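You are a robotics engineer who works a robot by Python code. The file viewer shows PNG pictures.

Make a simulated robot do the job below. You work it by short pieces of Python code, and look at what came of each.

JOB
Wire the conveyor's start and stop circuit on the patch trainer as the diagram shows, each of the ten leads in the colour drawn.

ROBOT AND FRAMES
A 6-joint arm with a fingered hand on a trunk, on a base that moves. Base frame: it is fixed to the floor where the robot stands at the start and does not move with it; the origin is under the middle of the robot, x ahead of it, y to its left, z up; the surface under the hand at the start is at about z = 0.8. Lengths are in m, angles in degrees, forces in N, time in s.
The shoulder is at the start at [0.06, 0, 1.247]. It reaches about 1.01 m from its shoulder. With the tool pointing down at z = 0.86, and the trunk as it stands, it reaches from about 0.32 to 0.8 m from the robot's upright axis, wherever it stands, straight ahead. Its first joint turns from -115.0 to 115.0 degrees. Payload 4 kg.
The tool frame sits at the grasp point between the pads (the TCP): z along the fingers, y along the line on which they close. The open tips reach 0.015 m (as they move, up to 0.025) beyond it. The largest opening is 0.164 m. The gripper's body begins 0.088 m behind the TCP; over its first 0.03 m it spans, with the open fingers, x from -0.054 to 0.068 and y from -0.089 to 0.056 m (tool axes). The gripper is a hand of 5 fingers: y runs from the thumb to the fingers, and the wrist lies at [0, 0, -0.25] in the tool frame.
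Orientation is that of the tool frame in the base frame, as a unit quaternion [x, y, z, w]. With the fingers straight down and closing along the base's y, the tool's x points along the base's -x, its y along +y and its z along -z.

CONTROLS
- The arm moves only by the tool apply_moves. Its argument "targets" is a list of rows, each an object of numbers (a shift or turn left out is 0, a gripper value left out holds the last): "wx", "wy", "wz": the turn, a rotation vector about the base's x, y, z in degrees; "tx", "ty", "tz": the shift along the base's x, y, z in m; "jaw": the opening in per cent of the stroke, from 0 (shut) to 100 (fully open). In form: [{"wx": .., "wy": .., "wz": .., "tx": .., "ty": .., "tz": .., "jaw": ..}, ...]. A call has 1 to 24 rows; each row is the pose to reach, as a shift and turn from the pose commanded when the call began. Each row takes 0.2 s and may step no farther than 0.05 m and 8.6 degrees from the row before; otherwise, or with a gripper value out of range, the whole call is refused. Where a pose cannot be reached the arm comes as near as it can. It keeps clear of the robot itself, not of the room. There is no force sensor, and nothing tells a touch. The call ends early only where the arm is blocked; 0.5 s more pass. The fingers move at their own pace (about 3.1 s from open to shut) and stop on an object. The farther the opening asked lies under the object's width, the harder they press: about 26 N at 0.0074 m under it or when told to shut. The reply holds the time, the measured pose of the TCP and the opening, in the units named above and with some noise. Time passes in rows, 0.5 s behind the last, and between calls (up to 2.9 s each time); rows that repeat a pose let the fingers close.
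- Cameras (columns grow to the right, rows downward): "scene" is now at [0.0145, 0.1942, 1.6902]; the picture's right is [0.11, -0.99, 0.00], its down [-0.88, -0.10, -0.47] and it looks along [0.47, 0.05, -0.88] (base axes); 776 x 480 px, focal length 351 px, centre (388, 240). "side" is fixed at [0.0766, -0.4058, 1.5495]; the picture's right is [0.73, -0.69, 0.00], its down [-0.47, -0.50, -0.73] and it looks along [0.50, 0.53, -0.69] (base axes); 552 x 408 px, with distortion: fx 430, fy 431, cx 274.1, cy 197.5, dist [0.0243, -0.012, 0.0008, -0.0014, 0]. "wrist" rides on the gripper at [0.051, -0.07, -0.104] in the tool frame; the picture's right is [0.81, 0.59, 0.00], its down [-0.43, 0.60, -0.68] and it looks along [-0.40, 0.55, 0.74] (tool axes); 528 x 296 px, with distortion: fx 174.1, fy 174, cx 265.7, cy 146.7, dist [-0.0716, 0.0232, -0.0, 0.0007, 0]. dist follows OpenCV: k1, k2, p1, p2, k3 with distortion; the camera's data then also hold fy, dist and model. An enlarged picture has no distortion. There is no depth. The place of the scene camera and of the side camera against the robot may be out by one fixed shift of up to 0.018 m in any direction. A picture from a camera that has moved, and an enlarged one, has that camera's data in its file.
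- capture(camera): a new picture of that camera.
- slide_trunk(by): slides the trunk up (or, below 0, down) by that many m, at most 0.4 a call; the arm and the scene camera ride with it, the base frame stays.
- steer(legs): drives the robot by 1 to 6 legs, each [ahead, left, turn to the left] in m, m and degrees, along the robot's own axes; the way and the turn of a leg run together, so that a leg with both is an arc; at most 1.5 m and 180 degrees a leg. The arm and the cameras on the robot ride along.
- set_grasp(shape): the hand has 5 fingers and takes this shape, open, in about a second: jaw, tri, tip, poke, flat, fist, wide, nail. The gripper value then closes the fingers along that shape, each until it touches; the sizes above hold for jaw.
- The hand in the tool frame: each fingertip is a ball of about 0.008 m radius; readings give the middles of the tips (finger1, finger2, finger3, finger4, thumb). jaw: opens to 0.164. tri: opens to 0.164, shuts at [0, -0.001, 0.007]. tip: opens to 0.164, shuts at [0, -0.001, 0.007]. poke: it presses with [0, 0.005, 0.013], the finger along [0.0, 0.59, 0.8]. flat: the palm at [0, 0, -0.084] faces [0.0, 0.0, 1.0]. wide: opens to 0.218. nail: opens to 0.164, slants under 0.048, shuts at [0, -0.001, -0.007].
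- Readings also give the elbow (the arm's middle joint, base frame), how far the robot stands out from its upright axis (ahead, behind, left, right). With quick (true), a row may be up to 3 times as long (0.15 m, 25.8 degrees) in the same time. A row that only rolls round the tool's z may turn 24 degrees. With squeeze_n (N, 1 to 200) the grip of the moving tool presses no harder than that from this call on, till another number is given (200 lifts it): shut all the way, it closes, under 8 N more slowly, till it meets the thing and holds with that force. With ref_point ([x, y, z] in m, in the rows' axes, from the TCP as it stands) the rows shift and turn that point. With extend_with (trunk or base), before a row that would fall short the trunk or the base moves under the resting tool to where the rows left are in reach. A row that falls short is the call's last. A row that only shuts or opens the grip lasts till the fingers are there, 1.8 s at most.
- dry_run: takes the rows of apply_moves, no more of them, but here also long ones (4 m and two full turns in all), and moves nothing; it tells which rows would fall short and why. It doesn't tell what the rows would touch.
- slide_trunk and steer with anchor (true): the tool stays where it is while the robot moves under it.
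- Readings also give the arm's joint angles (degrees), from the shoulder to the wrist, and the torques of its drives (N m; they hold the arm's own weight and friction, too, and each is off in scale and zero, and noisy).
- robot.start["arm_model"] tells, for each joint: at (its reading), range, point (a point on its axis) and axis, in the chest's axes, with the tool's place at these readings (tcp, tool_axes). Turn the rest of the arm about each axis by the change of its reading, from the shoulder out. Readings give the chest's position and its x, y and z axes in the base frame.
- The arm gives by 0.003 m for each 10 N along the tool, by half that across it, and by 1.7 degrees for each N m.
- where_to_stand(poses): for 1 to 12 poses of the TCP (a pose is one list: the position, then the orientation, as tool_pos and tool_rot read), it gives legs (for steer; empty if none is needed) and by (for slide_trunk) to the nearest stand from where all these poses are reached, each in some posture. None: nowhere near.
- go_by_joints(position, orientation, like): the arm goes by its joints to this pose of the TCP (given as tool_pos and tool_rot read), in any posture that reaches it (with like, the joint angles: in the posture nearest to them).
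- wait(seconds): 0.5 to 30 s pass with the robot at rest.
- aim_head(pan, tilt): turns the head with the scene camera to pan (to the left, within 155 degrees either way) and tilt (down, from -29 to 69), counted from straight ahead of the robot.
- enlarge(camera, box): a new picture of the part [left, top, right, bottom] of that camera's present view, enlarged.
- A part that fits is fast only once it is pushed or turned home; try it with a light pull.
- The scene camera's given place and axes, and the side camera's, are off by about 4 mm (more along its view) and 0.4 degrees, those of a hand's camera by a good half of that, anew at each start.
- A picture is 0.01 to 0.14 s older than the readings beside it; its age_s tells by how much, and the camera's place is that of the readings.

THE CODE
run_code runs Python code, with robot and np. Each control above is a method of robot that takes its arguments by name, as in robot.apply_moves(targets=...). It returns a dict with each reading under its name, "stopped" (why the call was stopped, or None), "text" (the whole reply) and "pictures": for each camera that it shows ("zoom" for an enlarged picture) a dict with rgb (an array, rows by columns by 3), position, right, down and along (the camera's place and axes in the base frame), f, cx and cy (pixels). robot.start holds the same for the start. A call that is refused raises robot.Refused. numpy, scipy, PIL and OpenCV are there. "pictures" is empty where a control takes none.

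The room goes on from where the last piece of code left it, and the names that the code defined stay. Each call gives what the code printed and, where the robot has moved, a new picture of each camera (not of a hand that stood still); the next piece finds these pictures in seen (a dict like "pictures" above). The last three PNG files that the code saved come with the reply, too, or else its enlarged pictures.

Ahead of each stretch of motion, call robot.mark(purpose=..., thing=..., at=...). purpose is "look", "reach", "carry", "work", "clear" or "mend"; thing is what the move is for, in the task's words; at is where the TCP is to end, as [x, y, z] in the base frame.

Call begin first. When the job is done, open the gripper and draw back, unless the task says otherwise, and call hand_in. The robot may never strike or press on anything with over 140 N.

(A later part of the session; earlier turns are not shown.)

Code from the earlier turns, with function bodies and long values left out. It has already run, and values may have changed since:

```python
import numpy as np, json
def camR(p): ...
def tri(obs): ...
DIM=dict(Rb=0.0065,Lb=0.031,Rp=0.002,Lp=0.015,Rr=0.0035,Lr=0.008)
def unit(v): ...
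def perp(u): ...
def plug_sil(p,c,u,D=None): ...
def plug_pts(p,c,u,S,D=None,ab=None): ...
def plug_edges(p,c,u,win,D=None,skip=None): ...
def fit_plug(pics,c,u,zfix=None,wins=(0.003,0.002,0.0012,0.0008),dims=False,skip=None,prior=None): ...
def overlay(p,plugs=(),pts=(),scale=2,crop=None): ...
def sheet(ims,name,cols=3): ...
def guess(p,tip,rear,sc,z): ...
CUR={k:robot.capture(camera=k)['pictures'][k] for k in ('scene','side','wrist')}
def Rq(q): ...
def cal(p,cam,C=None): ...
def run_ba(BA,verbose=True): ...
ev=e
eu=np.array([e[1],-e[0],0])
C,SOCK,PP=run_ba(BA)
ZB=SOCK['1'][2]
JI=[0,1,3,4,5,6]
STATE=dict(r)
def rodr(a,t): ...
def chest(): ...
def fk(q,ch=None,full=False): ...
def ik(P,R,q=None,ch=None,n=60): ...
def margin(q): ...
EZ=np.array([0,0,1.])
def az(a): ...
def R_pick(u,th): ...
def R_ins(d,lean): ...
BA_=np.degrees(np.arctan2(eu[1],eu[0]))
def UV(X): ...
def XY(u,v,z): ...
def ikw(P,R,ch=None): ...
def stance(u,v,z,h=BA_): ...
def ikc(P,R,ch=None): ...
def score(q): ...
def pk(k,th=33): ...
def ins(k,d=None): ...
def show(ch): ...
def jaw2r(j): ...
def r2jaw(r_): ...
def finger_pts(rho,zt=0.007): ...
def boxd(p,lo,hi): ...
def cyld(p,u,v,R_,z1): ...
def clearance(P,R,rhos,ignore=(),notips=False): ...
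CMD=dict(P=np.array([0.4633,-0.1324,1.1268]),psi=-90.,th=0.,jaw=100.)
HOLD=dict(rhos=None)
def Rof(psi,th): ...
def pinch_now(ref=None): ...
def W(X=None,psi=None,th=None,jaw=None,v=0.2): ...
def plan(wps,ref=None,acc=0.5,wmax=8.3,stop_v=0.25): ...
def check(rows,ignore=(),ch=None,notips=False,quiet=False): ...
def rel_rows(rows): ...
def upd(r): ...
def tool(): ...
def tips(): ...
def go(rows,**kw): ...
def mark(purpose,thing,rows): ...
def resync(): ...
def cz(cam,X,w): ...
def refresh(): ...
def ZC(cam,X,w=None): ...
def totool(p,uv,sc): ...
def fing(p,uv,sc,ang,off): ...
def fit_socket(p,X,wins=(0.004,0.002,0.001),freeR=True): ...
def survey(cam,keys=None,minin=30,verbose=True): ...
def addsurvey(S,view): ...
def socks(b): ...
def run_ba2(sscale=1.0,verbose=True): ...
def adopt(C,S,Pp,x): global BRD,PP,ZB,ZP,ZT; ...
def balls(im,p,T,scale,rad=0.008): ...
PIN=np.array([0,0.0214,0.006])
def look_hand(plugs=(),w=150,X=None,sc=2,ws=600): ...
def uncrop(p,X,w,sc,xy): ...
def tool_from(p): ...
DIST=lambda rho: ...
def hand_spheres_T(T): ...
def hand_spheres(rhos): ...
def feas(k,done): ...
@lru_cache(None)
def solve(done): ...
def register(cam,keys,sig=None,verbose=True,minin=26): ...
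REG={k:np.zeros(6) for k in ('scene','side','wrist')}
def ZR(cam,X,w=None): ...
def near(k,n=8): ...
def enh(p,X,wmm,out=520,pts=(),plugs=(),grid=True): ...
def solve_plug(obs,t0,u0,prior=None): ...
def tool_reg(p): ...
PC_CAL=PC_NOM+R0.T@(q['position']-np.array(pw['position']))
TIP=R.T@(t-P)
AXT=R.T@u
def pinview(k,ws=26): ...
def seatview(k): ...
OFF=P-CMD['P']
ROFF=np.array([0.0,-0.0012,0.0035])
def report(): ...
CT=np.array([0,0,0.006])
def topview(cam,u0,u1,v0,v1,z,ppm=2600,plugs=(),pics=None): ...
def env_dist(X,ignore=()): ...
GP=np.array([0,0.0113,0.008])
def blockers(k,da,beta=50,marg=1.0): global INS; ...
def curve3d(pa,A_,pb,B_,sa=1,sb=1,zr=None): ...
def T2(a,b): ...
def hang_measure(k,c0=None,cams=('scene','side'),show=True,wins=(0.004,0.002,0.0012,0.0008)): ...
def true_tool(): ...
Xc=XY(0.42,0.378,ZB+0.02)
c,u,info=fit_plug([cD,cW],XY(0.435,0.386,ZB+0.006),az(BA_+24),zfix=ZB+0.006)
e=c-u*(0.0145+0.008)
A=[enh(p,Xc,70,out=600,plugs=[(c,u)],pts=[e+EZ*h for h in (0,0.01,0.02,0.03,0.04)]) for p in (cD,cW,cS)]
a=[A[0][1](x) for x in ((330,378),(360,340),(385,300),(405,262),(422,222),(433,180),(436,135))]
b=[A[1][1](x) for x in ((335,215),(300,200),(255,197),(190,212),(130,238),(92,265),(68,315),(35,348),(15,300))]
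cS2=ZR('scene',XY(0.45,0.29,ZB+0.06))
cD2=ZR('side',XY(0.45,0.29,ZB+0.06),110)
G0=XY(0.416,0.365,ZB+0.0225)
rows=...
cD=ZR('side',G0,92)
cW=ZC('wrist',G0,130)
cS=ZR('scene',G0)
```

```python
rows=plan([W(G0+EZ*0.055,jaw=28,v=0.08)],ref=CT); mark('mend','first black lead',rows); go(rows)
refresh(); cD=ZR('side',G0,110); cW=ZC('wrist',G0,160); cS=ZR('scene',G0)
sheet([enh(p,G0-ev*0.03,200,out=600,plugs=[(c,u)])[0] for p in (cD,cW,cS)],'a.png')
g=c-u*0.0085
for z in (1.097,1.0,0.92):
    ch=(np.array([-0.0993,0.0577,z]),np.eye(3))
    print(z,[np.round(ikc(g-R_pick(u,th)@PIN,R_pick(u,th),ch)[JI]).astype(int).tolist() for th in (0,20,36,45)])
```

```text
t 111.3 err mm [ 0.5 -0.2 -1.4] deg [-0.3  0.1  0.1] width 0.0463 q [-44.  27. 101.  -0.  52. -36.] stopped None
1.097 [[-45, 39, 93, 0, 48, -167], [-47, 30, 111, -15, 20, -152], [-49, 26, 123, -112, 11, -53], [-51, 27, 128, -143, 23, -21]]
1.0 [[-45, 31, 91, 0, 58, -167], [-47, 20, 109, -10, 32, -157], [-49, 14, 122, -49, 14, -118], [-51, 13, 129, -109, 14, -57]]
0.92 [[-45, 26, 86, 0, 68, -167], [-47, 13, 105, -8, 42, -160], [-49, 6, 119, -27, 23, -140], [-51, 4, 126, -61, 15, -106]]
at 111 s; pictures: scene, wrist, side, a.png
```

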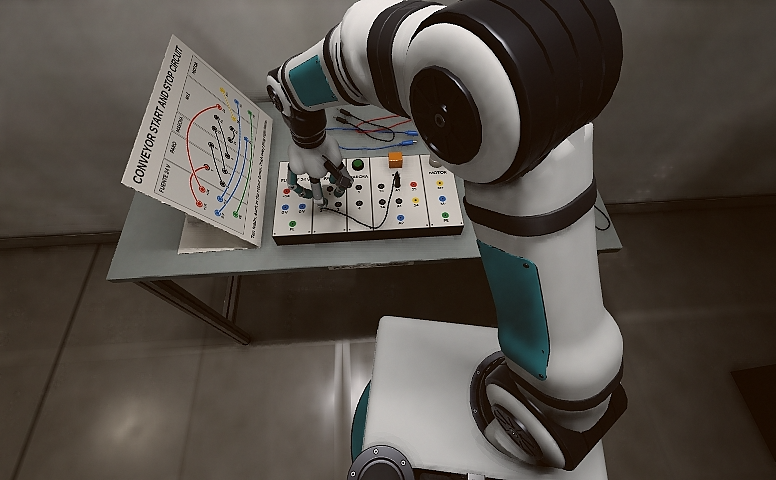

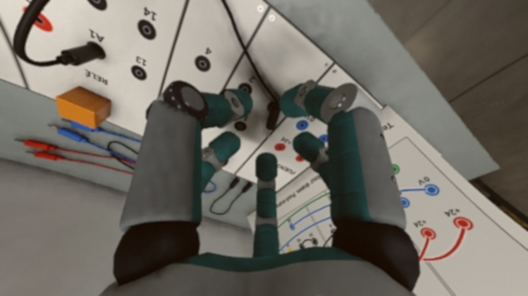

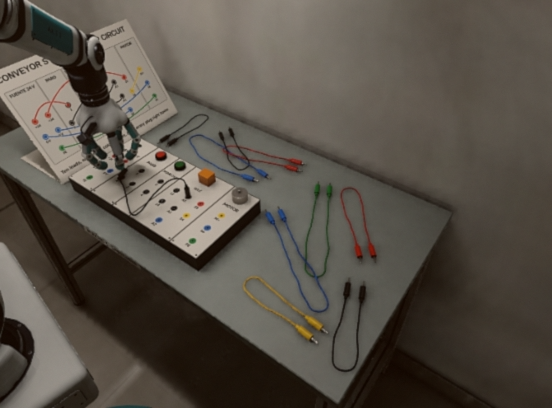

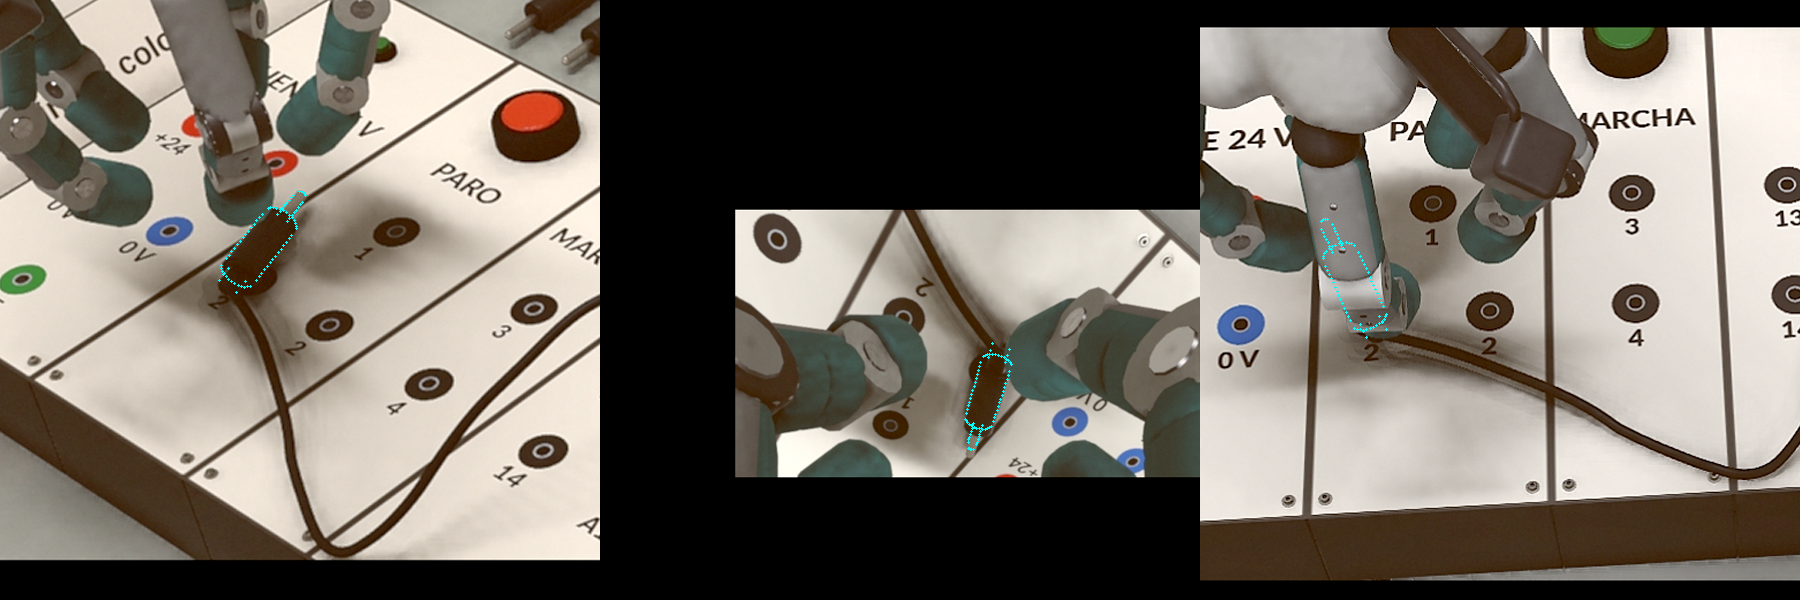

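```python
def locate(c,u,zs,cams=('scene','side'),wins=(0.003,0.002,0.0012,0.0008),show=True,keys=None):
    pics=[]
    for cam in cams:
        if cam!='side': register(cam,keys or [k for k in SOCK],verbose=False)
        pics.append(ZR(cam,c,110 if cam=='wrist' else None))
    c2,u2,info=fit_plug(pics,c,u,zfix=zs+0.006,wins=wins); print('plug uv',np.round(UV(c2),4),'dir',round(np.degrees(np.arctan2(u2[1],u2[0]))-BA_,1),'moved',np.round((c2-c)*1e3,1),info['n'],info['med'])
    if show: sheet([enh(p,c2,90,plugs=[(c2,u2)])[0] for p in pics],'a.png')
    return c2,u2
c,u=locate(c,u,ZB,cams=('side','wrist'),keys=near('2L',10),show=False)
def grasp_pt(c,u,zs): g=c-u*0.0095; g[2]=zs+0.0058; return g
def psi_near(u,ref): a=np.degrees(np.arctan2(u[1],u[0])); return a+360*round((ref-a)/360)
g=grasp_pt(c,u,ZB); psi=psi_near(u,30); TH=46
rows=plan([W(g-u*0.02+EZ*0.085,-60,30,v=0.12),W(g-u*0.03+EZ*0.06,-10,TH,v=0.12),W(g-u*0.013+EZ*0.022,psi,TH,27,v=0.08),W(g+EZ*0.002,jaw=26.5,v=0.04)])
if check(rows,notips=True):
    mark('reach','first black lead, second plug',rows); go(rows); tips()
def pre_view(c,u,keys=None,cams=('wrist','scene','side')):
    refresh(); register('wrist',keys or list(SOCK),verbose=False); P,R=true_tool(); T=P+np.array(STATE['fingertips'])@R.T
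    hw=ZR('wrist',c,110); c2,u2,info=fit_plug([hw],c,u,zfix=c[2],wins=(0.003,0.002,0.0012,0.0008)); L=np.cross(EZ,u2)
    print('true-cmd',np.round((P-CMD['P'])*1e3,1),'plug moved',np.round((c2-c)*1e3,1),round(np.degrees(np.arcsin(np.cross(u,u2)[2])),1),info['med'],'| tips along/left/up',np.round([[(t-c2)@u2*1e3,(t-c2)@L*1e3,(t[2]-c2[2])*1e3+6] for t in T[1:3]],1).tolist())
    sheet([enh(hw,c,70,plugs=[(c2,u2)],pts=T[1:3])[0]]+[enh(ZR(cam,c),c,110,plugs=[(c2,u2)])[0] for cam in cams[1:]],'a.png'); return c2,u2
c2,u2=pre_view(c,u)
```

```text
plug uv [0.4367 0.3866 0.8485] dir 21.7 moved [ 0.2  0.  -0. ] [54, 62] 0.106
21 rows; joints [ -64.   21.   91. -145.   23.  -54.] [-46.  34. 132.  -4.  71. -19.] jump 19 OK | nearest [(-1.0, 'board', 'f2', 20), (43.9, 'table', 'f2', 20), (60.1, 'PARO', 'f1tip', 20)]
t 116.0 err mm [-0.2 -0.6  0.9] deg [-0.1  0.2  0.2] width 0.0434 q [ -51.   26.  130. -145.   23.  -20.] stopped None
tips mm [[27.8, -8.9, 6.3], [17.1, 22.4, 5.9], [-17.9, 22.2, 6.4], [-27.5, -8.6, 6.2], [-0.6, -30.3, 6.8]]
true-cmd [ 1.2 -2.9  2. ] plug moved [-0.5 -0.2  0. ] 0.0 0.129 | tips along/left/up [[-10.3, -20.3, 9.2], [-9.9, 14.7, 9.0]]
at 116 s; pictures: scene, wrist, side, a.png
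```

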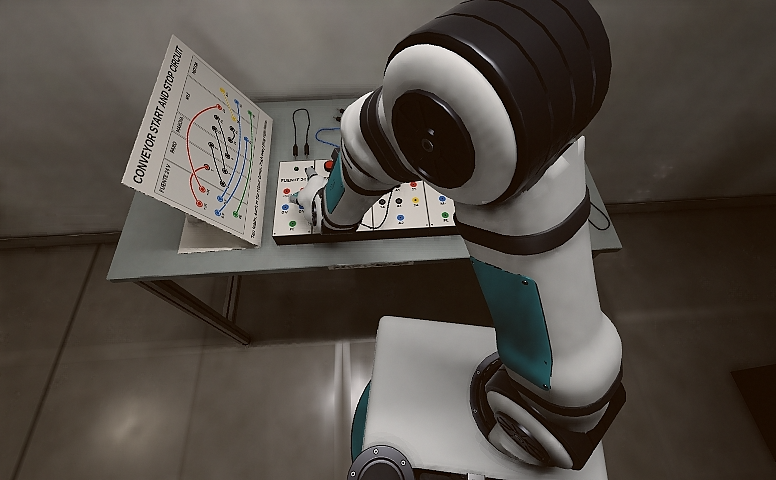

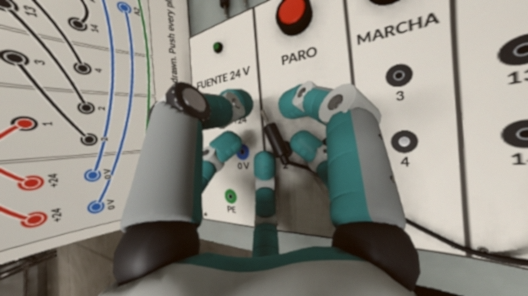

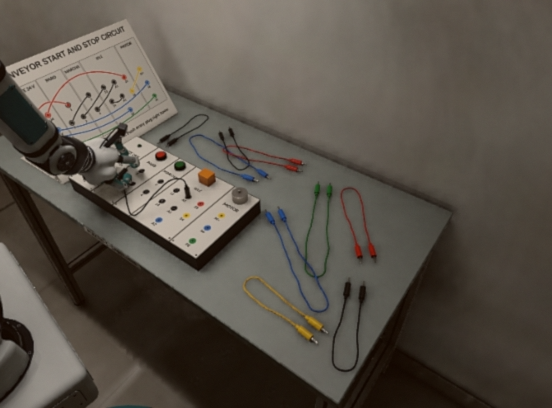

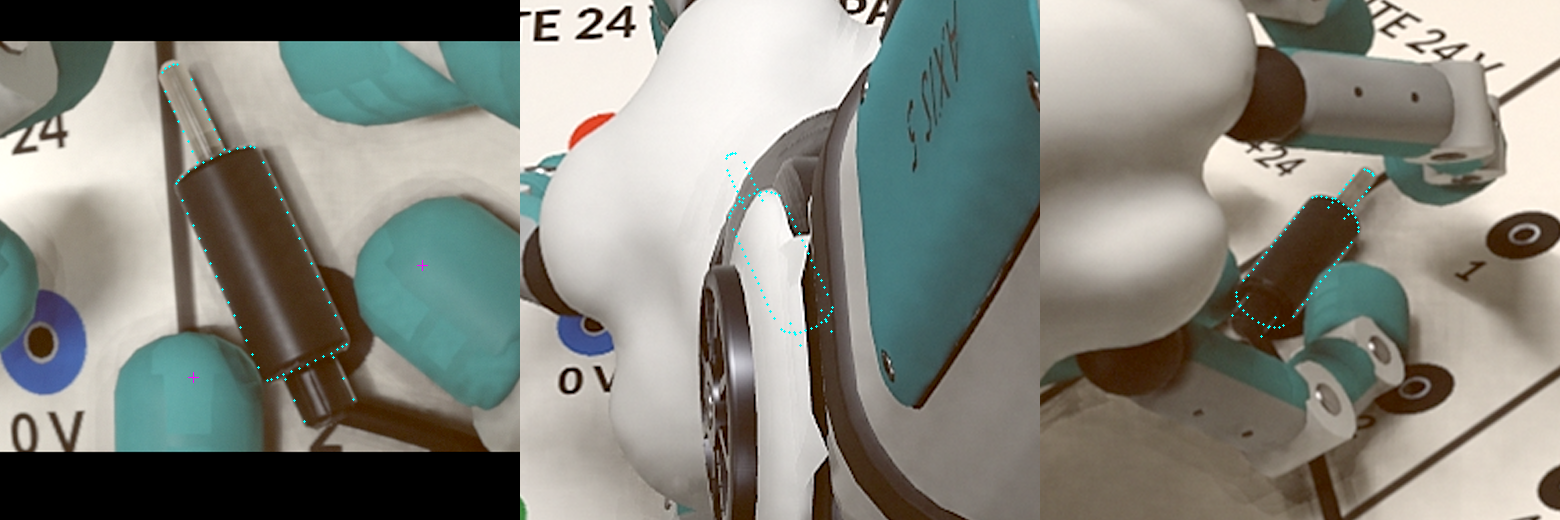

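```python
L=np.cross(EZ,u2)
rows=plan([W(pinch_now()+L*0.0028-EZ*0.003,jaw=21,v=0.012)]); rows+=[dict(rows[-1],jaw=0.)]*9
go(rows,squeeze_n=10); tips()
HOLD['rhos']=np.array(STATE['fingertips'])
rows=plan([W(pinch_now()+EZ*0.045,v=0.07)]); mark('carry','first black lead, plug to 4',rows); go(rows); tips()
def hand_view(w=60):
    refresh(); P,R=tool_reg(cal(CUR['wrist'],'wrist')); X=P+R@np.array([0,0.003,0.015]); REG['wrist']=np.zeros(6)
    pics=[ZR('wrist',X,130),ZR('side',X),ZR('scene',X)]
    A=[enh(p,X,ww,out=600) for p,ww in zip(pics,(80,90,90))]; sheet([a[0] for a in A],'a.png'); return A,pics,P,R
A,pics,P,R=hand_view()
```

```text
t 122.1 err mm [-0.4 -0.7 -1.8] deg [-0.3  0.1  0.2] width 0.0023 q [ -51.   26.  129. -145.   24.  -19.] stopped None
tips mm [[5.3, 1.2, 7.7], [11.1, 10.8, 5.6], [-10.9, 11.3, 7.1], [-5.6, 0.0, 8.0], [-0.7, -8.9, 7.5]]
t 124.0 err mm [ 1.6 -1.9 -0.8] deg [-0.  -0.   0.1] width 0.0023 q [ -51.   20.  130. -135.   19.  -30.] stopped None
tips mm [[5.3, 1.2, 7.7], [11.1, 10.8, 5.6], [-10.9, 11.3, 7.1], [-5.6, 0.0, 8.0], [-0.7, -8.9, 7.5]]
at 124 s; pictures: scene, wrist, side, a.png
```

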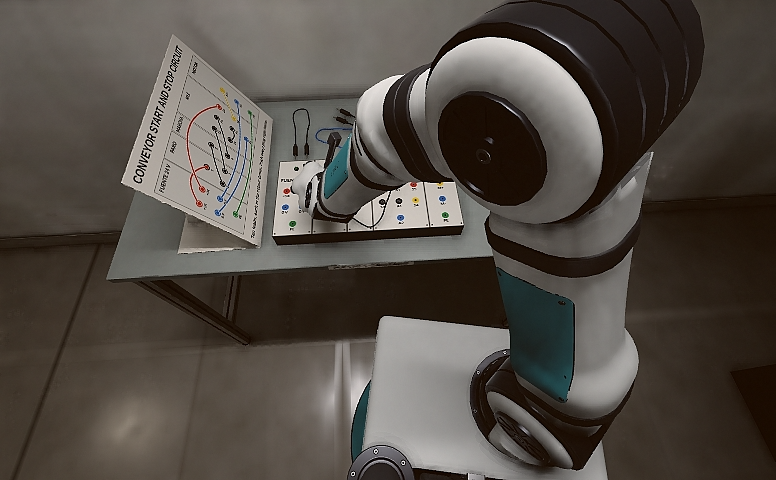

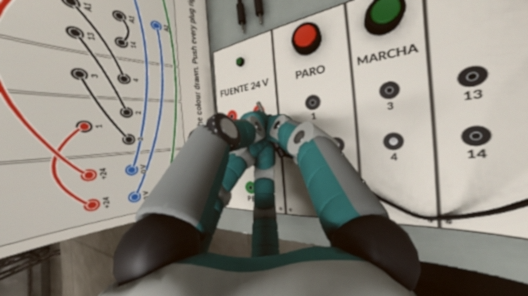

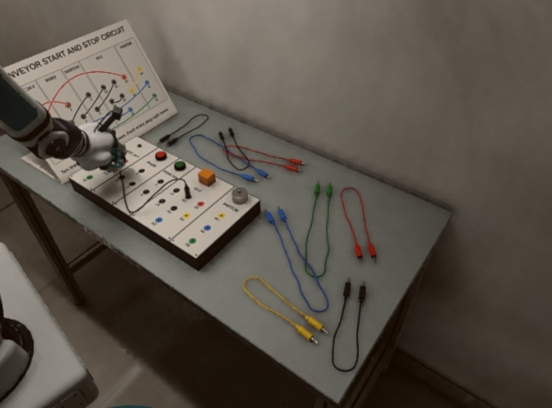

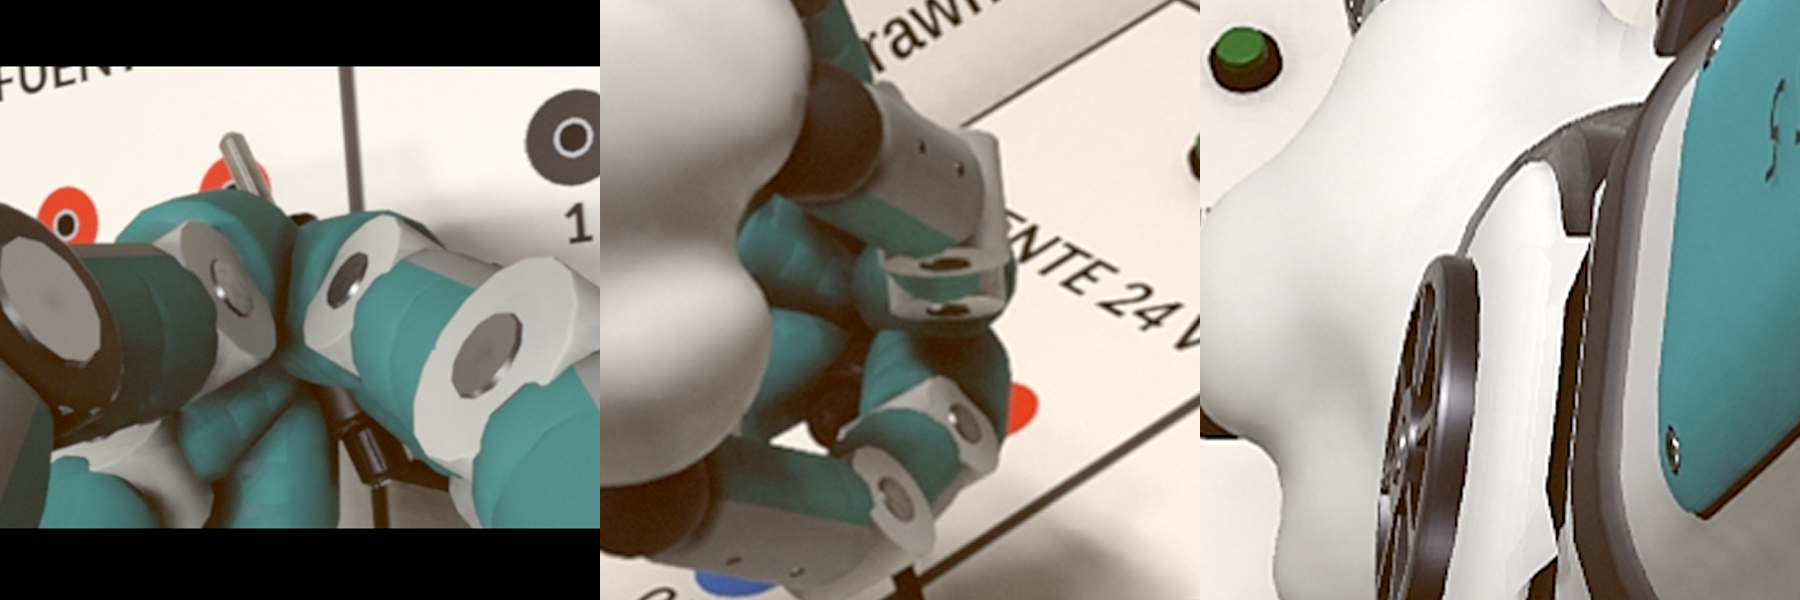

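```python
def inhand(A0,pw_,P,R,tip,rear,extra=()):
    global TIP,AXT,BETA,GP
    T=np.array(STATE['fingertips']); mid=(T[1]+T[2])/2
    def prior(t,u):
        tt=R.T@(t-P); uu=R.T@u; s=(tt-mid)@uu; g=tt-uu*s
        return np.array([(g[0]-mid[0])/0.0007*0.2,uu[0]/0.035*0.2])
    t,u,res=solve_plug([(pw_,A0[1](tip),0.0),(pw_,A0[1](rear),0.053)]+list(extra),P+R@np.array([0,-0.015,0.033]),R@unit([0,-.7,.7]),prior)
    TIP=R.T@(t-P); AXT=R.T@u; BETA=np.degrees(np.arctan2(-AXT[1],AXT[2])); s=(TIP-mid)@AXT; g=TIP-AXT*s; GP=(g+mid)/2
    print('tip',np.round(TIP*1e3,1),'axis',np.round(AXT,3),'beta',round(BETA,1),'pinch from tip',round(s*1e3,1),'off axis',round(np.linalg.norm(g-mid)*1e3,1),'thumb behind tip',round((TIP-T[4])@AXT*1e3,1),res)
inhand(A[0],pics[0],P,R,(229,133),(374,478))
def da_table(k,beta,das=range(-110,111,10)):
    out=[]
    for da in das:
        worst=(99,''); qs=[]
        for lean,h,rh,ref in ((beta,0.034,HOLD['rhos'],GP),(beta*0.66,0.030,HOLD['rhos'],GP),(15,0.029,HOLD['rhos'],GP),(5,0.029,[0.024]*5,np.array([0,0.010,0.006])),(0,0.029,[0.022]*5,CT),(0,0.02,[0.0125]*5,CT)):
            R_=Rof(BA_+180+da,-lean); P_=SOCK[k]+EZ*h-R_@ref; d,n,_=clearance(P_,R_,rh,ignore=('board','table'))[0]
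            if d<worst[0]: worst=(float(d),n)
            qs.append(ikc(P_,R_))
        if worst[0]>-4: print(da,worst,[None if q is None else np.round(q[3:]).astype(int).tolist() for q in (qs[0],qs[1],qs[2],qs[-1])])
da_table('4',BETA,range(-90,101,15))
```

```text
tip [ -0.2 -13.4  36.4] axis [-0.007 -0.605  0.796] beta 37.2 pinch from tip 38.7 off axis 1.3 thumb behind tip 25.7 [-0.   -0.01  0.01  0.01 -0.03 -0.04]
-90 (47.7, 'plug A1t') [[87, -28, 76, 145], [94, -22, 64, 139], [100, -15, 56, 133], [108, 0, 43, 116]]
-75 (54.5, 'plug A1t') [[96, -35, 68, 139], [100, -27, 58, 131], [103, -18, 51, 122], [108, 0, 43, 101]]
-60 (59.2, 'plug A1t') [[104, -43, 59, 134], [106, -32, 51, 122], [107, -21, 46, 110], [108, 0, 43, 86]]
-45 (50.4, 'plug A1t') [[113, -52, 50, 130], [113, -37, 43, 113], [111, -23, 41, 97], [108, 0, 43, 71]]
-30 (46.4, 'plug A1t') [[121, -64, 40, 128], [118, -42, 35, 104], [115, -24, 36, 83], [108, 0, 43, 56]]
-15 (48.6, 'plug A1t') [[128, -79, 31, 128], [123, -47, 27, 92], [118, -22, 30, 66], [108, 0, 43, 41]]
0 (56.4, 'plug A1t') [[134, -100, 22, 133], [127, -47, 18, 77], [121, -18, 26, 46], [108, 0, 43, 26]]
15 (57.3, 'plug A1t') [[137, -136, 15, 151], [129, -35, 11, 48], [122, -9, 23, 21], [108, 0, 43, 11]]
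30 (49.2, 'plug A1t') [[138, 165, 12, -170], [130, 14, 8, -18], [122, 3, 22, -7], [108, 0, 43, -4]]
45 (41.6, 'plug A1t') [[136, 117, 18, -140], [128, 44, 14, -65], [122, 14, 24, -34], [108, 0, 43, -19]]
60 (39.7, 'plug A1t') [[131, 89, 26, -130], [125, 48, 22, -85], [120, 21, 28, -56], [108, 0, 43, -34]]
75 (36.2, 'plug A1t') [[125, 71, 36, -127], [121, 45, 31, -98], [117, 23, 33, -75], [108, 0, 43, -49]]
90 (34.7, 'plug A1t') [[117, 58, 45, -129], [116, 40, 39, -108], [113, 24, 38, -90], [108, 0, 43, -64]]
at 124 s; pictures: none, as the robot has not moved
```

```python
S_=SOCK['4']; PSI=-100
rows=plan([W(XY(0.56,0.38,ZB+0.10),-15,36,v=0.2),W(XY(0.68,0.31,ZB+0.10),-60,8,v=0.2),W(XY(0.52,0.293,ZB+0.06),-92,-28,v=0.2),W(S_+EZ*0.022+eu*0.006,PSI,-BETA,v=0.1),W(S_+EZ*0.007,v=0.04)],ref=TIP)
if check(rows): mark('carry','first black lead, plug to 4',rows); go(rows); tips()
def pinview(k,cams=('side','scene'),keys=None):
    refresh(); S_=SOCK[k]
    for cam in ('wrist',)+tuple(cams): register(cam,keys or near(k,12),verbose=(cam=='wrist'))
    P,R=true_tool(); t=P+R@TIP; u=R@AXT; c=t-u*(DIM['Lp']+DIM['Lb']/2)
    hw=ZR('wrist',t+EZ*0.002); hw2=ZR('wrist',t-u*0.045)
    print('true-cmd',np.round((P-CMD['P'])*1e3,1),'tip-socket',np.round((t-S_)*1e3,2),'axis',u)
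    pics=[hw,hw2]+[ZR(cam,t-u*0.02) for cam in cams]
    A=[enh(hw,t,30,out=450,plugs=[(c,u)],pts=[S_]),enh(hw2,t-u*0.045,40,out=450,plugs=[(c,u)],pts=[t-u*0.053])]+[enh(p,t-u*0.02,70,out=450,plugs=[(c,u)],pts=[S_]) for p in pics[2:]]
    sheet([a[0] for a in A],'a.png',4); return A,pics,P,R,t,u
A,pics,P,R,t,u=pinview('4')
```

```text
row 12 out of reach
wrist 4(-1.6,1.0|8.1,48) 3(-1.5,1.1|8.1,48) 14(-1.5,0.9|8.1,48) 13(-1.4,1.0|8.1,48) 1(-1.7,1.1|8.1,48)
 -> [ 1.15 -1.36 -0.3  -0.08 -0.01 -0.06] rms 0.26
true-cmd [ 2.7 -3.3 -0.1] tip-socket [ 24.07 114.2   53.44] axis [ 0.8358  0.5355 -0.1214]
at 124 s; pictures: a.png
```

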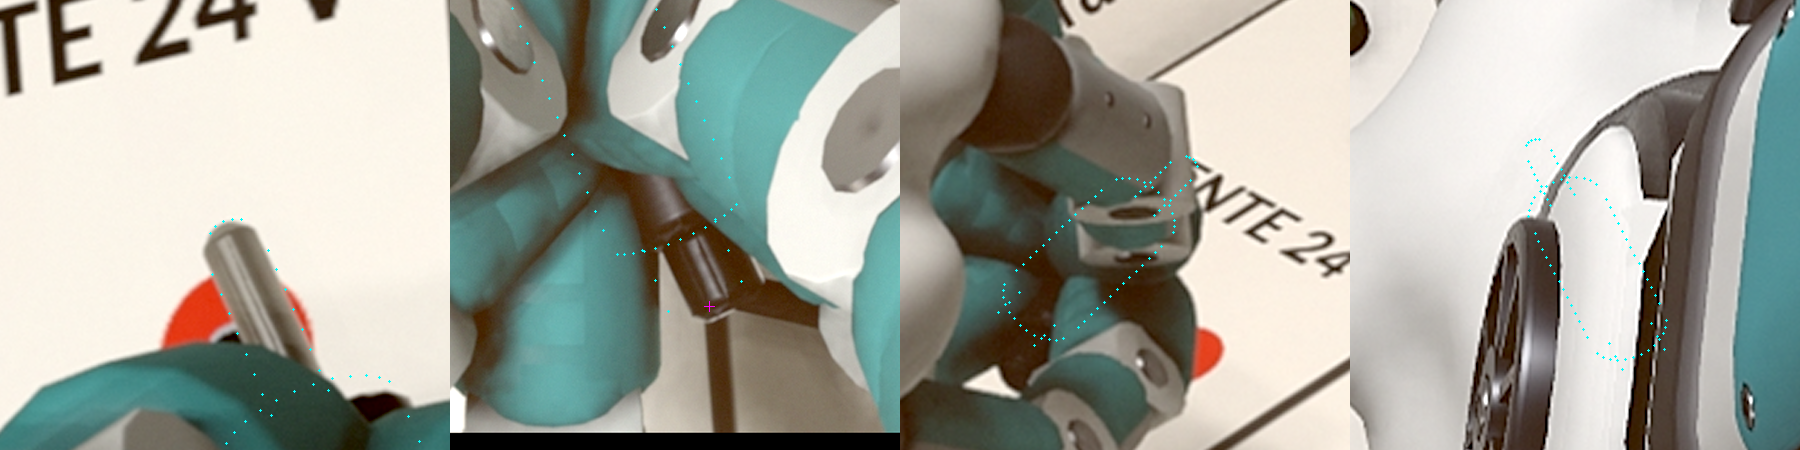

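```python
rows=plan([W(XY(0.57,0.37,ZB+0.10),-15,38,v=0.2),W(XY(0.645,0.29,ZB+0.11),-60,15,v=0.2),W(XY(0.52,0.288,ZB+0.06),-92,-26,v=0.2),W(S_+EZ*0.022+eu*0.006,PSI,-BETA,v=0.1),W(S_+EZ*0.007,v=0.04)],ref=TIP)
if check(rows):
    mark('carry','first black lead, plug to 4',rows); go(rows); tips()
    A,pics,P,R,t,u=pinview('4')
```

```text
26 rows; joints [ -54.   20.   46. -114.   20. -125.] [-21.  55. 127.  75.  81. -45.] jump 22 BAD | nearest [(23.7, 'board', 'f5tip', 25), (44.7, 'plug A1t', 'f4', 25), (63.1, 'MARCHA', 'f5tip', 19)]
at 124 s; pictures: none, as the robot has not moved
```

```python
rows=plan([W(XY(0.56,0.37,ZB+0.095),-10,40,v=0.2),W(XY(0.625,0.285,ZB+0.095),-50,22,v=0.2),W(XY(0.515,0.288,ZB+0.055),-90,-22,v=0.2),W(S_+EZ*0.022+eu*0.006,PSI,-BETA,v=0.1),W(S_+EZ*0.007,v=0.04)],ref=TIP)
if check(rows):
    mark('carry','first black lead, plug to 4',rows); go(rows); tips()
    A,pics,P,R,t,u=pinview('4')
```

```text
25 rows; joints [ -54.   20.   59. -115.   20. -125.] [-21.  49. 127.  75.  73. -44.] jump 22 OK | nearest [(23.7, 'board', 'f5tip', 24), (44.7, 'plug A1t', 'f4', 24), (60.8, 'MARCHA', 'f5tip', 18)]
t 131.0 err mm [ 0.3 -1.4 -0.4] deg [-0.1 -0.3 -0. ] width 0.0023 q [ -21.   21.  128.   74.   32. -124.] stopped None
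tips mm [[5.3, 1.2, 7.7], [11.1, 10.8, 5.6], [-10.9, 11.3, 7.1], [-5.6, 0.0, 8.0], [-0.7, -8.9, 7.5]]
wrist 4(3.1,2.6|8.2,45) 2R(2.9,3.6|8.1,47) 14(3.4,1.6|8.2,36) 13(4.2,1.7|8.1,32) 2L(2.4,4.3|7.8,28) A1b(3.7,0.8|8.3,48) 0R(2.5,4.7|8.0,36)
 -> [ 0.56 -2.26 -0.71  0.02  0.06 -0.07] rms 0.43
true-cmd [-1.7 -2.6 -0.6] tip-socket [-1.62 -2.66  6.34] axis [ 0.0083 -0.003  -1.    ]
at 131 s; pictures: scene, wrist, side, a.png
```

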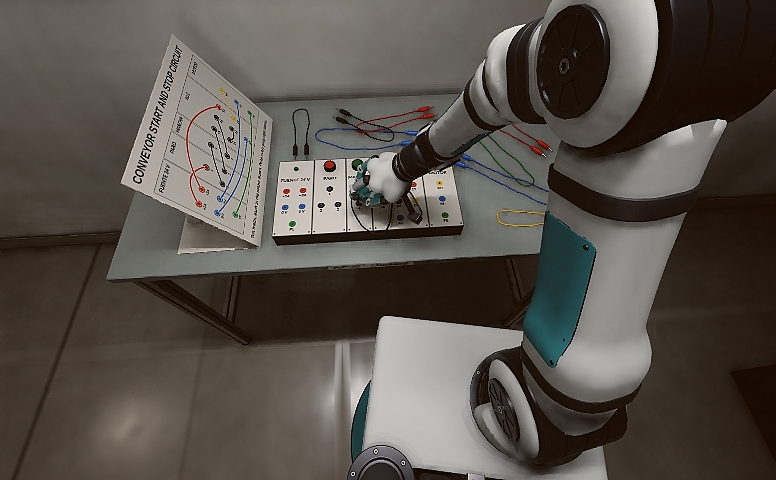

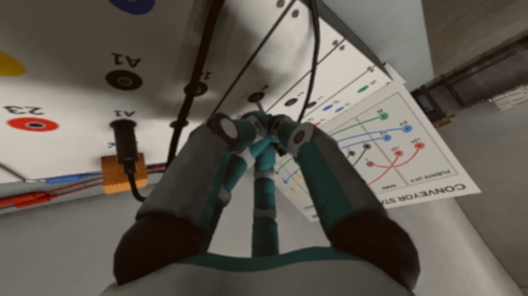

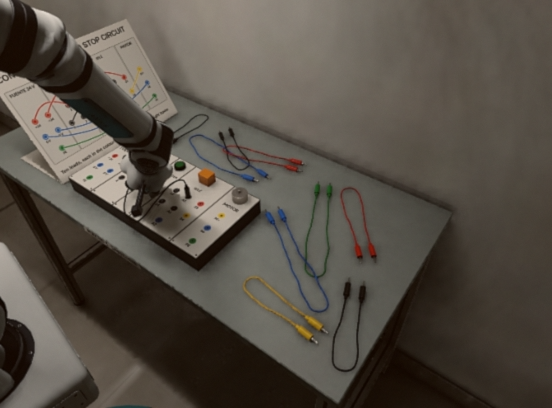

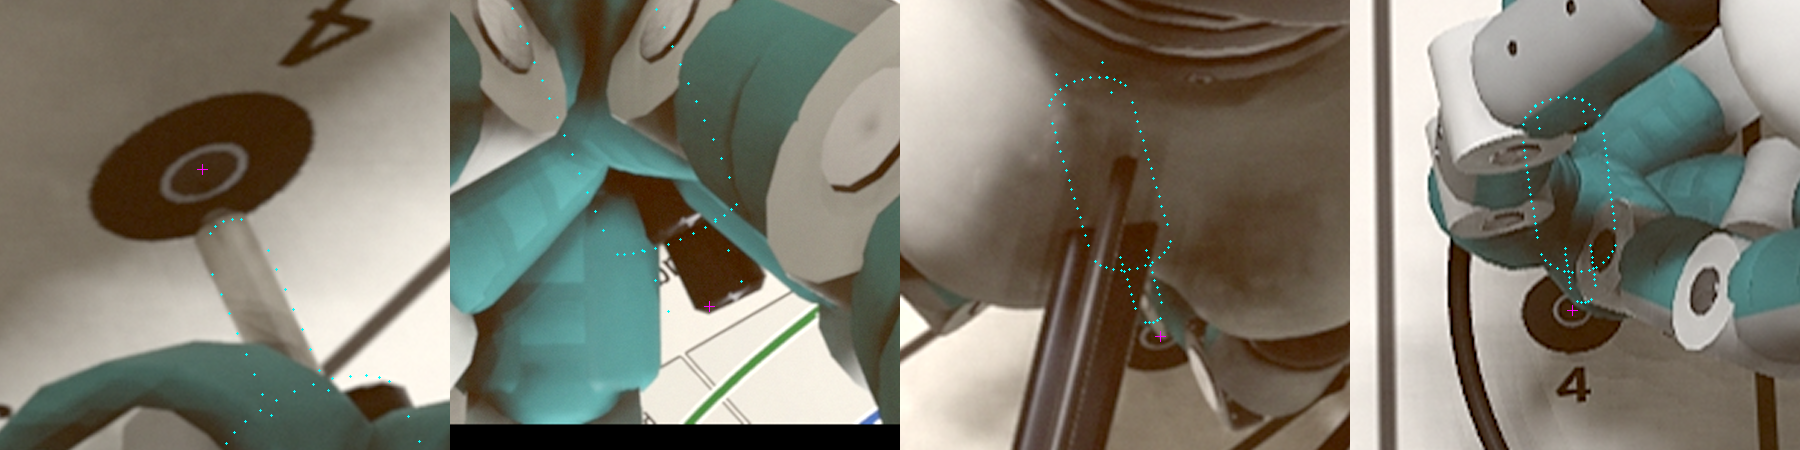

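```python
def inhand2(tip,rear,extra=()):
    global TIP,AXT,BETA,GP
    T=np.array(STATE['fingertips']); mid=(T[1]+T[2])/2; P,R=true_tool()
    def prior(t,u):
        tt=R.T@(t-P); uu=R.T@u; s=(tt-mid)@uu; g=tt-uu*s
        return np.array([(g[0]-mid[0])/0.0006*0.2,uu[0]/0.035*0.2])
    obs=[(pics[0],A[0][1](tip),0.0),(pics[1],A[1][1](rear),0.053)]+[(pics[i],A[i][1](xy),s) for i,xy,s in extra]
    t,u,res=solve_plug(obs,P+R@TIP,R@AXT,prior)
    TIP=R.T@(t-P); AXT=R.T@u; BETA=np.degrees(np.arctan2(-AXT[1],AXT[2])); s=(TIP-mid)@AXT; g=TIP-AXT*s; GP=(g+mid)/2
    print('tip',np.round(TIP*1e3,1),'axis',np.round(AXT,3),'beta',round(BETA,1),'pinch from tip',round(s*1e3,1),'off axis',round(np.linalg.norm(g-mid)*1e3,1),'thumb behind tip',round((TIP-T[4])@AXT*1e3,1),res,'\ntip-socket',np.round((t-S_)*1e3,2),u)
    return t,u
t,u=inhand2((217,214),(276,293)); c=t-u*0.0305
sheet([enh(pics[2],t,30,plugs=[(c,u)],pts=[S_])[0],enh(pics[2],t,30)[0],enh(pics[0],t,30,plugs=[(c,u)])[0]],'a.png')
```

```text
tip [ -0.6 -13.9  37.5] axis [-0.016 -0.67   0.742] beta 42.1 pinch from tip 39.8 off axis 2.4 thumb behind tip 25.6 [ 0.01 -0.01 -0.    0.01 -0.01 -0.09] 
tip-socket [-1.26 -2.47  5.15] [ 0.0021 -0.0882 -0.9961]
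at 131 s; pictures: a.png
```

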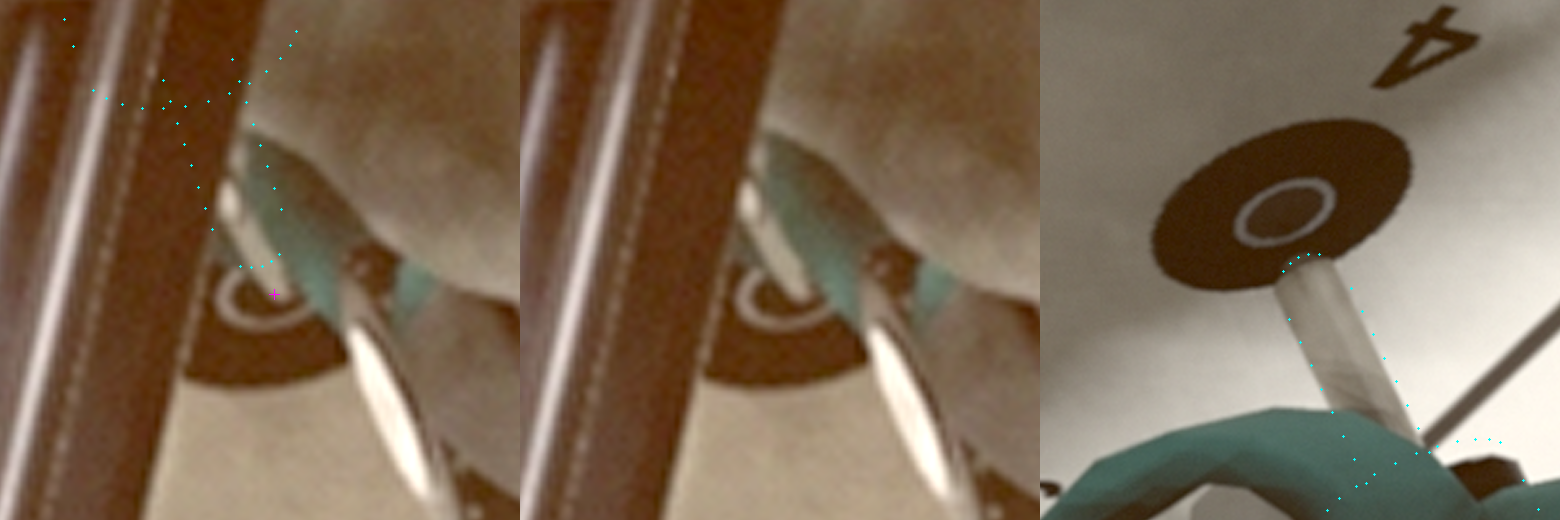

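```python
HE=[(-235,-50.5,np.array([2.9,2.1,-4.9])-OFF*1e3),(-235,0,[0,0,0]),(-206,0,[-.2,-.6,.1]),(-135,0,[-.9,-1.7,-.3]),(32,46,[2.7,-3.3,-.1]),(32,46,[1.2,-2.9,0.5]),(-100,-37.2,[-1.7,-2.6,-.6])]
M=np.vstack([np.hstack([np.eye(3),Rof(a,b)]) for a,b,_ in HE]+[np.hstack([np.zeros((3,3)),np.eye(3)*0.35])]); y=np.concatenate([np.array(h[2],float) for h in HE]+[np.zeros(3)])
x,*_=np.linalg.lstsq(M,y,rcond=None); print('b',x[:3],'e',x[3:],'res',np.round(y-M@x,1))
PC_CAL=PC_CAL+x[3:]*1e-3; CMD['P']=CMD['P']+x[:3]*1e-3; ROFF=ROFF-x[:3]*1e-3; TIP=TIP+x[3:]*1e-3
t,u=inhand2((217,214),(276,293)); P,R=true_tool(); print('true-cmd',(P-CMD['P'])*1e3)
T=P+np.array(STATE['fingertips'])@R.T; hw=ZR('wrist',P,150); balls(overlay(hw,[(t-u*0.0305,u)],scale=2),hw,T,2).save('a.png')
```

```text
b [ 0.2586 -2.0728 -0.3749] e [ 1.3938 -1.105  -0.0806] res [-0.   0.  -0.5 -0.8  0.4  0.3 -0.1 -0.3  0.4  0.6  0.2 -0.   1.1 -0.4 -0.6 -0.4 -0.   0.  -0.4  0.1  0.4 -0.5  0.4  0. ]
tip [  0.5 -14.7  38.2] axis [ 0.008 -0.718  0.696] beta 45.9 pinch from tip 40.6 off axis 5.0 thumb behind tip 25.5 [-0.    0.01 -0.01 -0.01  0.03  0.05] 
tip-socket [-0.84 -1.82  4.72] [-0.0332 -0.1493 -0.9882]
true-cmd [-0.4347  0.1615  0.341 ]
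at 131 s; pictures: a.png
```

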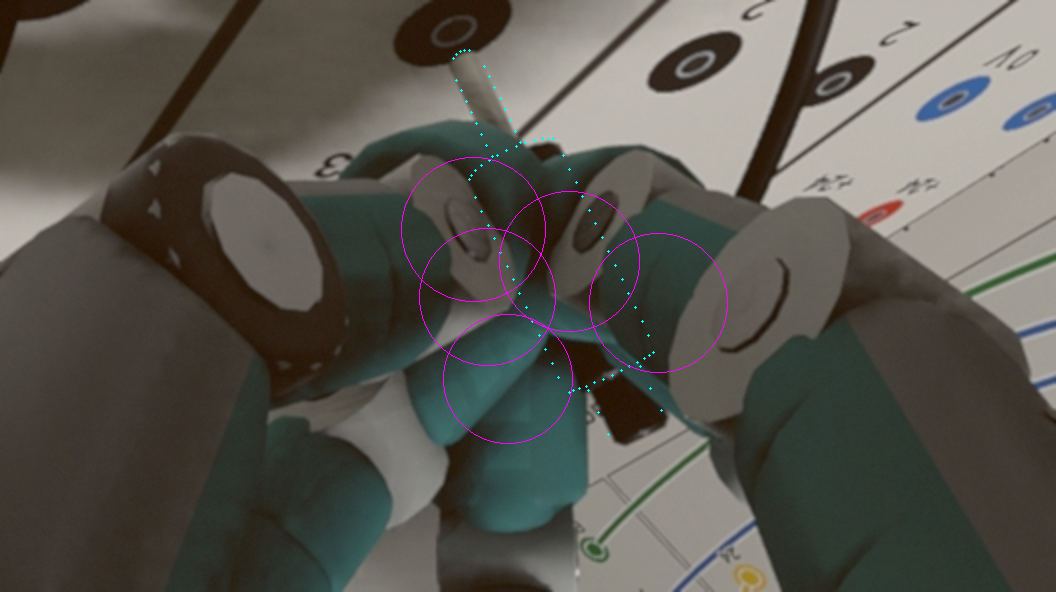

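```python
d=S_+EZ*0.003-t
rows=plan([W(pinch_now(TIP)+d,th=-44.5,v=0.012)],ref=TIP,wmax=4); check(rows); go(rows)
A,pics,P,R,t,u=pinview('4')
```

```text
2 rows; joints [ -19.   22.  129.   82.   35. -140.] [ -17.   24.  130.   87.   39. -133.] jump 9 OK | nearest [(19.6, 'board', 'f5tip', 1), (36.0, 'plug A1t', 'f4', 1), (64.6, 'table', 'f5tip', 1)]
t 131.9 err mm [-0.6 -1.3 -0.2] deg [ 0.   0.3 -0.1] width 0.0023 q [ -17.   23.  130.   86.   39. -139.] stopped None
wrist 4(4.2,4.3|8.3,45) 2R(3.9,5.9|8.1,40) 14(4.5,3.0|8.3,35) A1b(4.8,1.9|8.3,48)
 -> [ 0.43 -2.16 -1.66 -0.09  0.07 -0.14] rms 0.24
true-cmd [-0.3  0.   0.3] tip-socket [-0.15 -0.04  2.96] axis [-0.018  -0.0225 -0.9996]
at 132 s; pictures: scene, wrist, side, a.png
```

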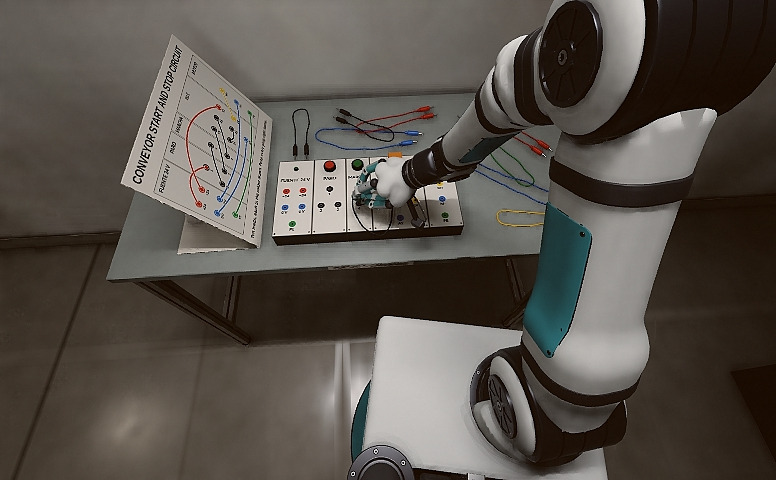

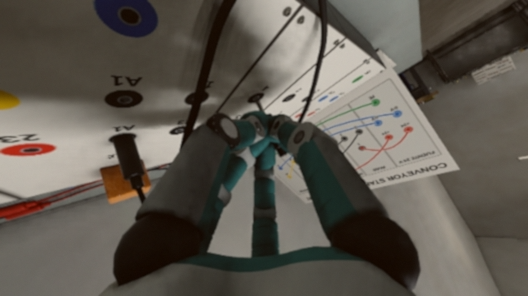

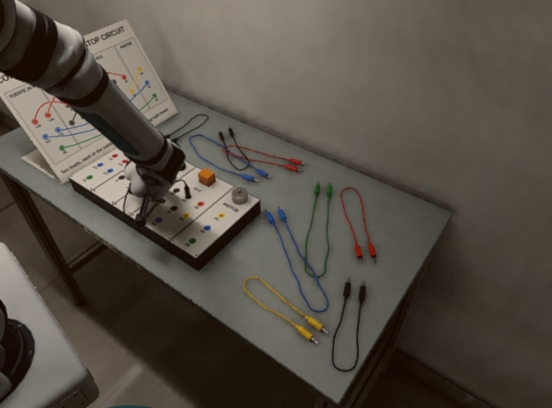

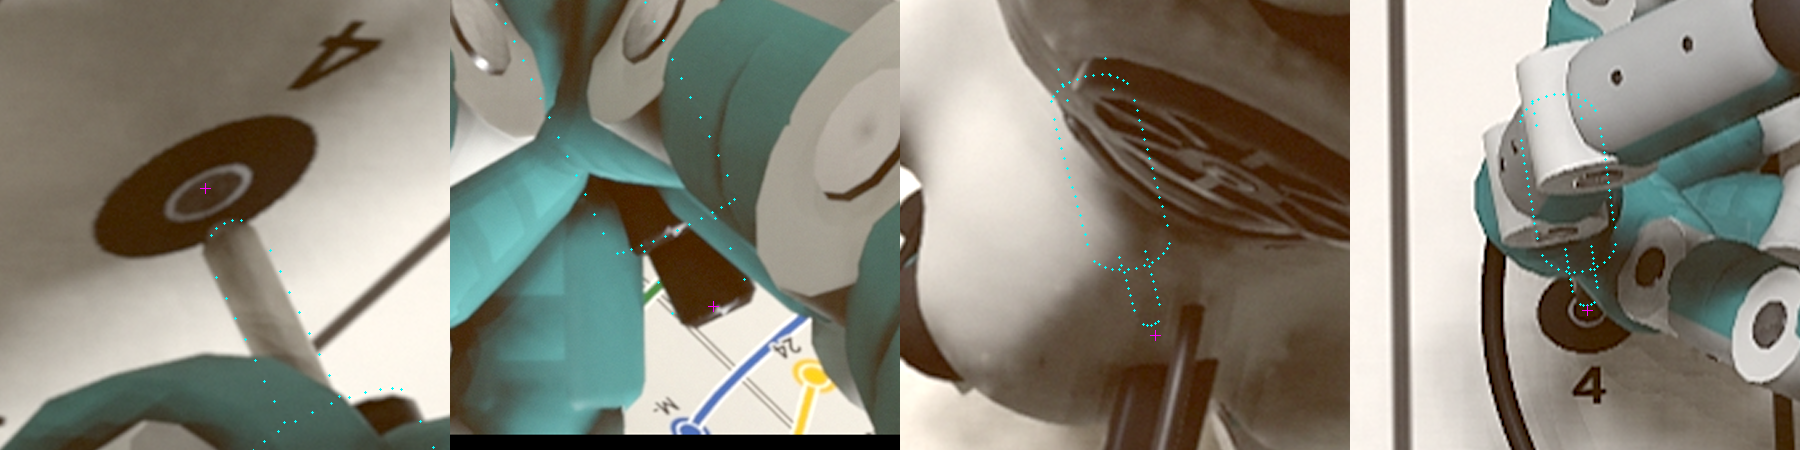

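```python
d=S_-t; d[2]=0
rows=plan([W(pinch_now(TIP)+d-EZ*0.004,v=0.012),W(pinch_now(TIP)+d-EZ*0.0135,v=0.02)],ref=TIP); mark('work','plug into 4',rows); go(rows); tips()
A,pics,P,R,t,u=pinview('4')
```

```text
t 133.3 err mm [-0.9 -1.5  0.2] deg [-0.   0.2  0.2] width 0.0023 q [ -17.   25.  130.   88.   39. -142.] stopped None
tips mm [[5.3, 1.2, 7.7], [11.1, 10.8, 5.6], [-10.9, 11.3, 7.1], [-5.4, 0.3, 7.0], [-0.7, -8.9, 7.5]]
wrist 4(2.8,1.6|8.1,26) 2R(2.6,2.4|8.0,38) 14(3.0,0.9|8.1,30) 2L(2.4,2.6|7.9,33) A1b(3.2,0.4|8.2,48) A2(2.9,0.3|8.2,39) 0R(2.2,3.0|8.0,27)
 -> [ 1.25 -1.64 -0.9   0.08  0.07  0.  ] rms 0.26
true-cmd [-0.7 -0.2  1.5] tip-socket [-0.27 -0.14 -9.31] axis [-0.0153 -0.0206 -0.9997]
at 133 s; pictures: scene, wrist, side, a.png
```

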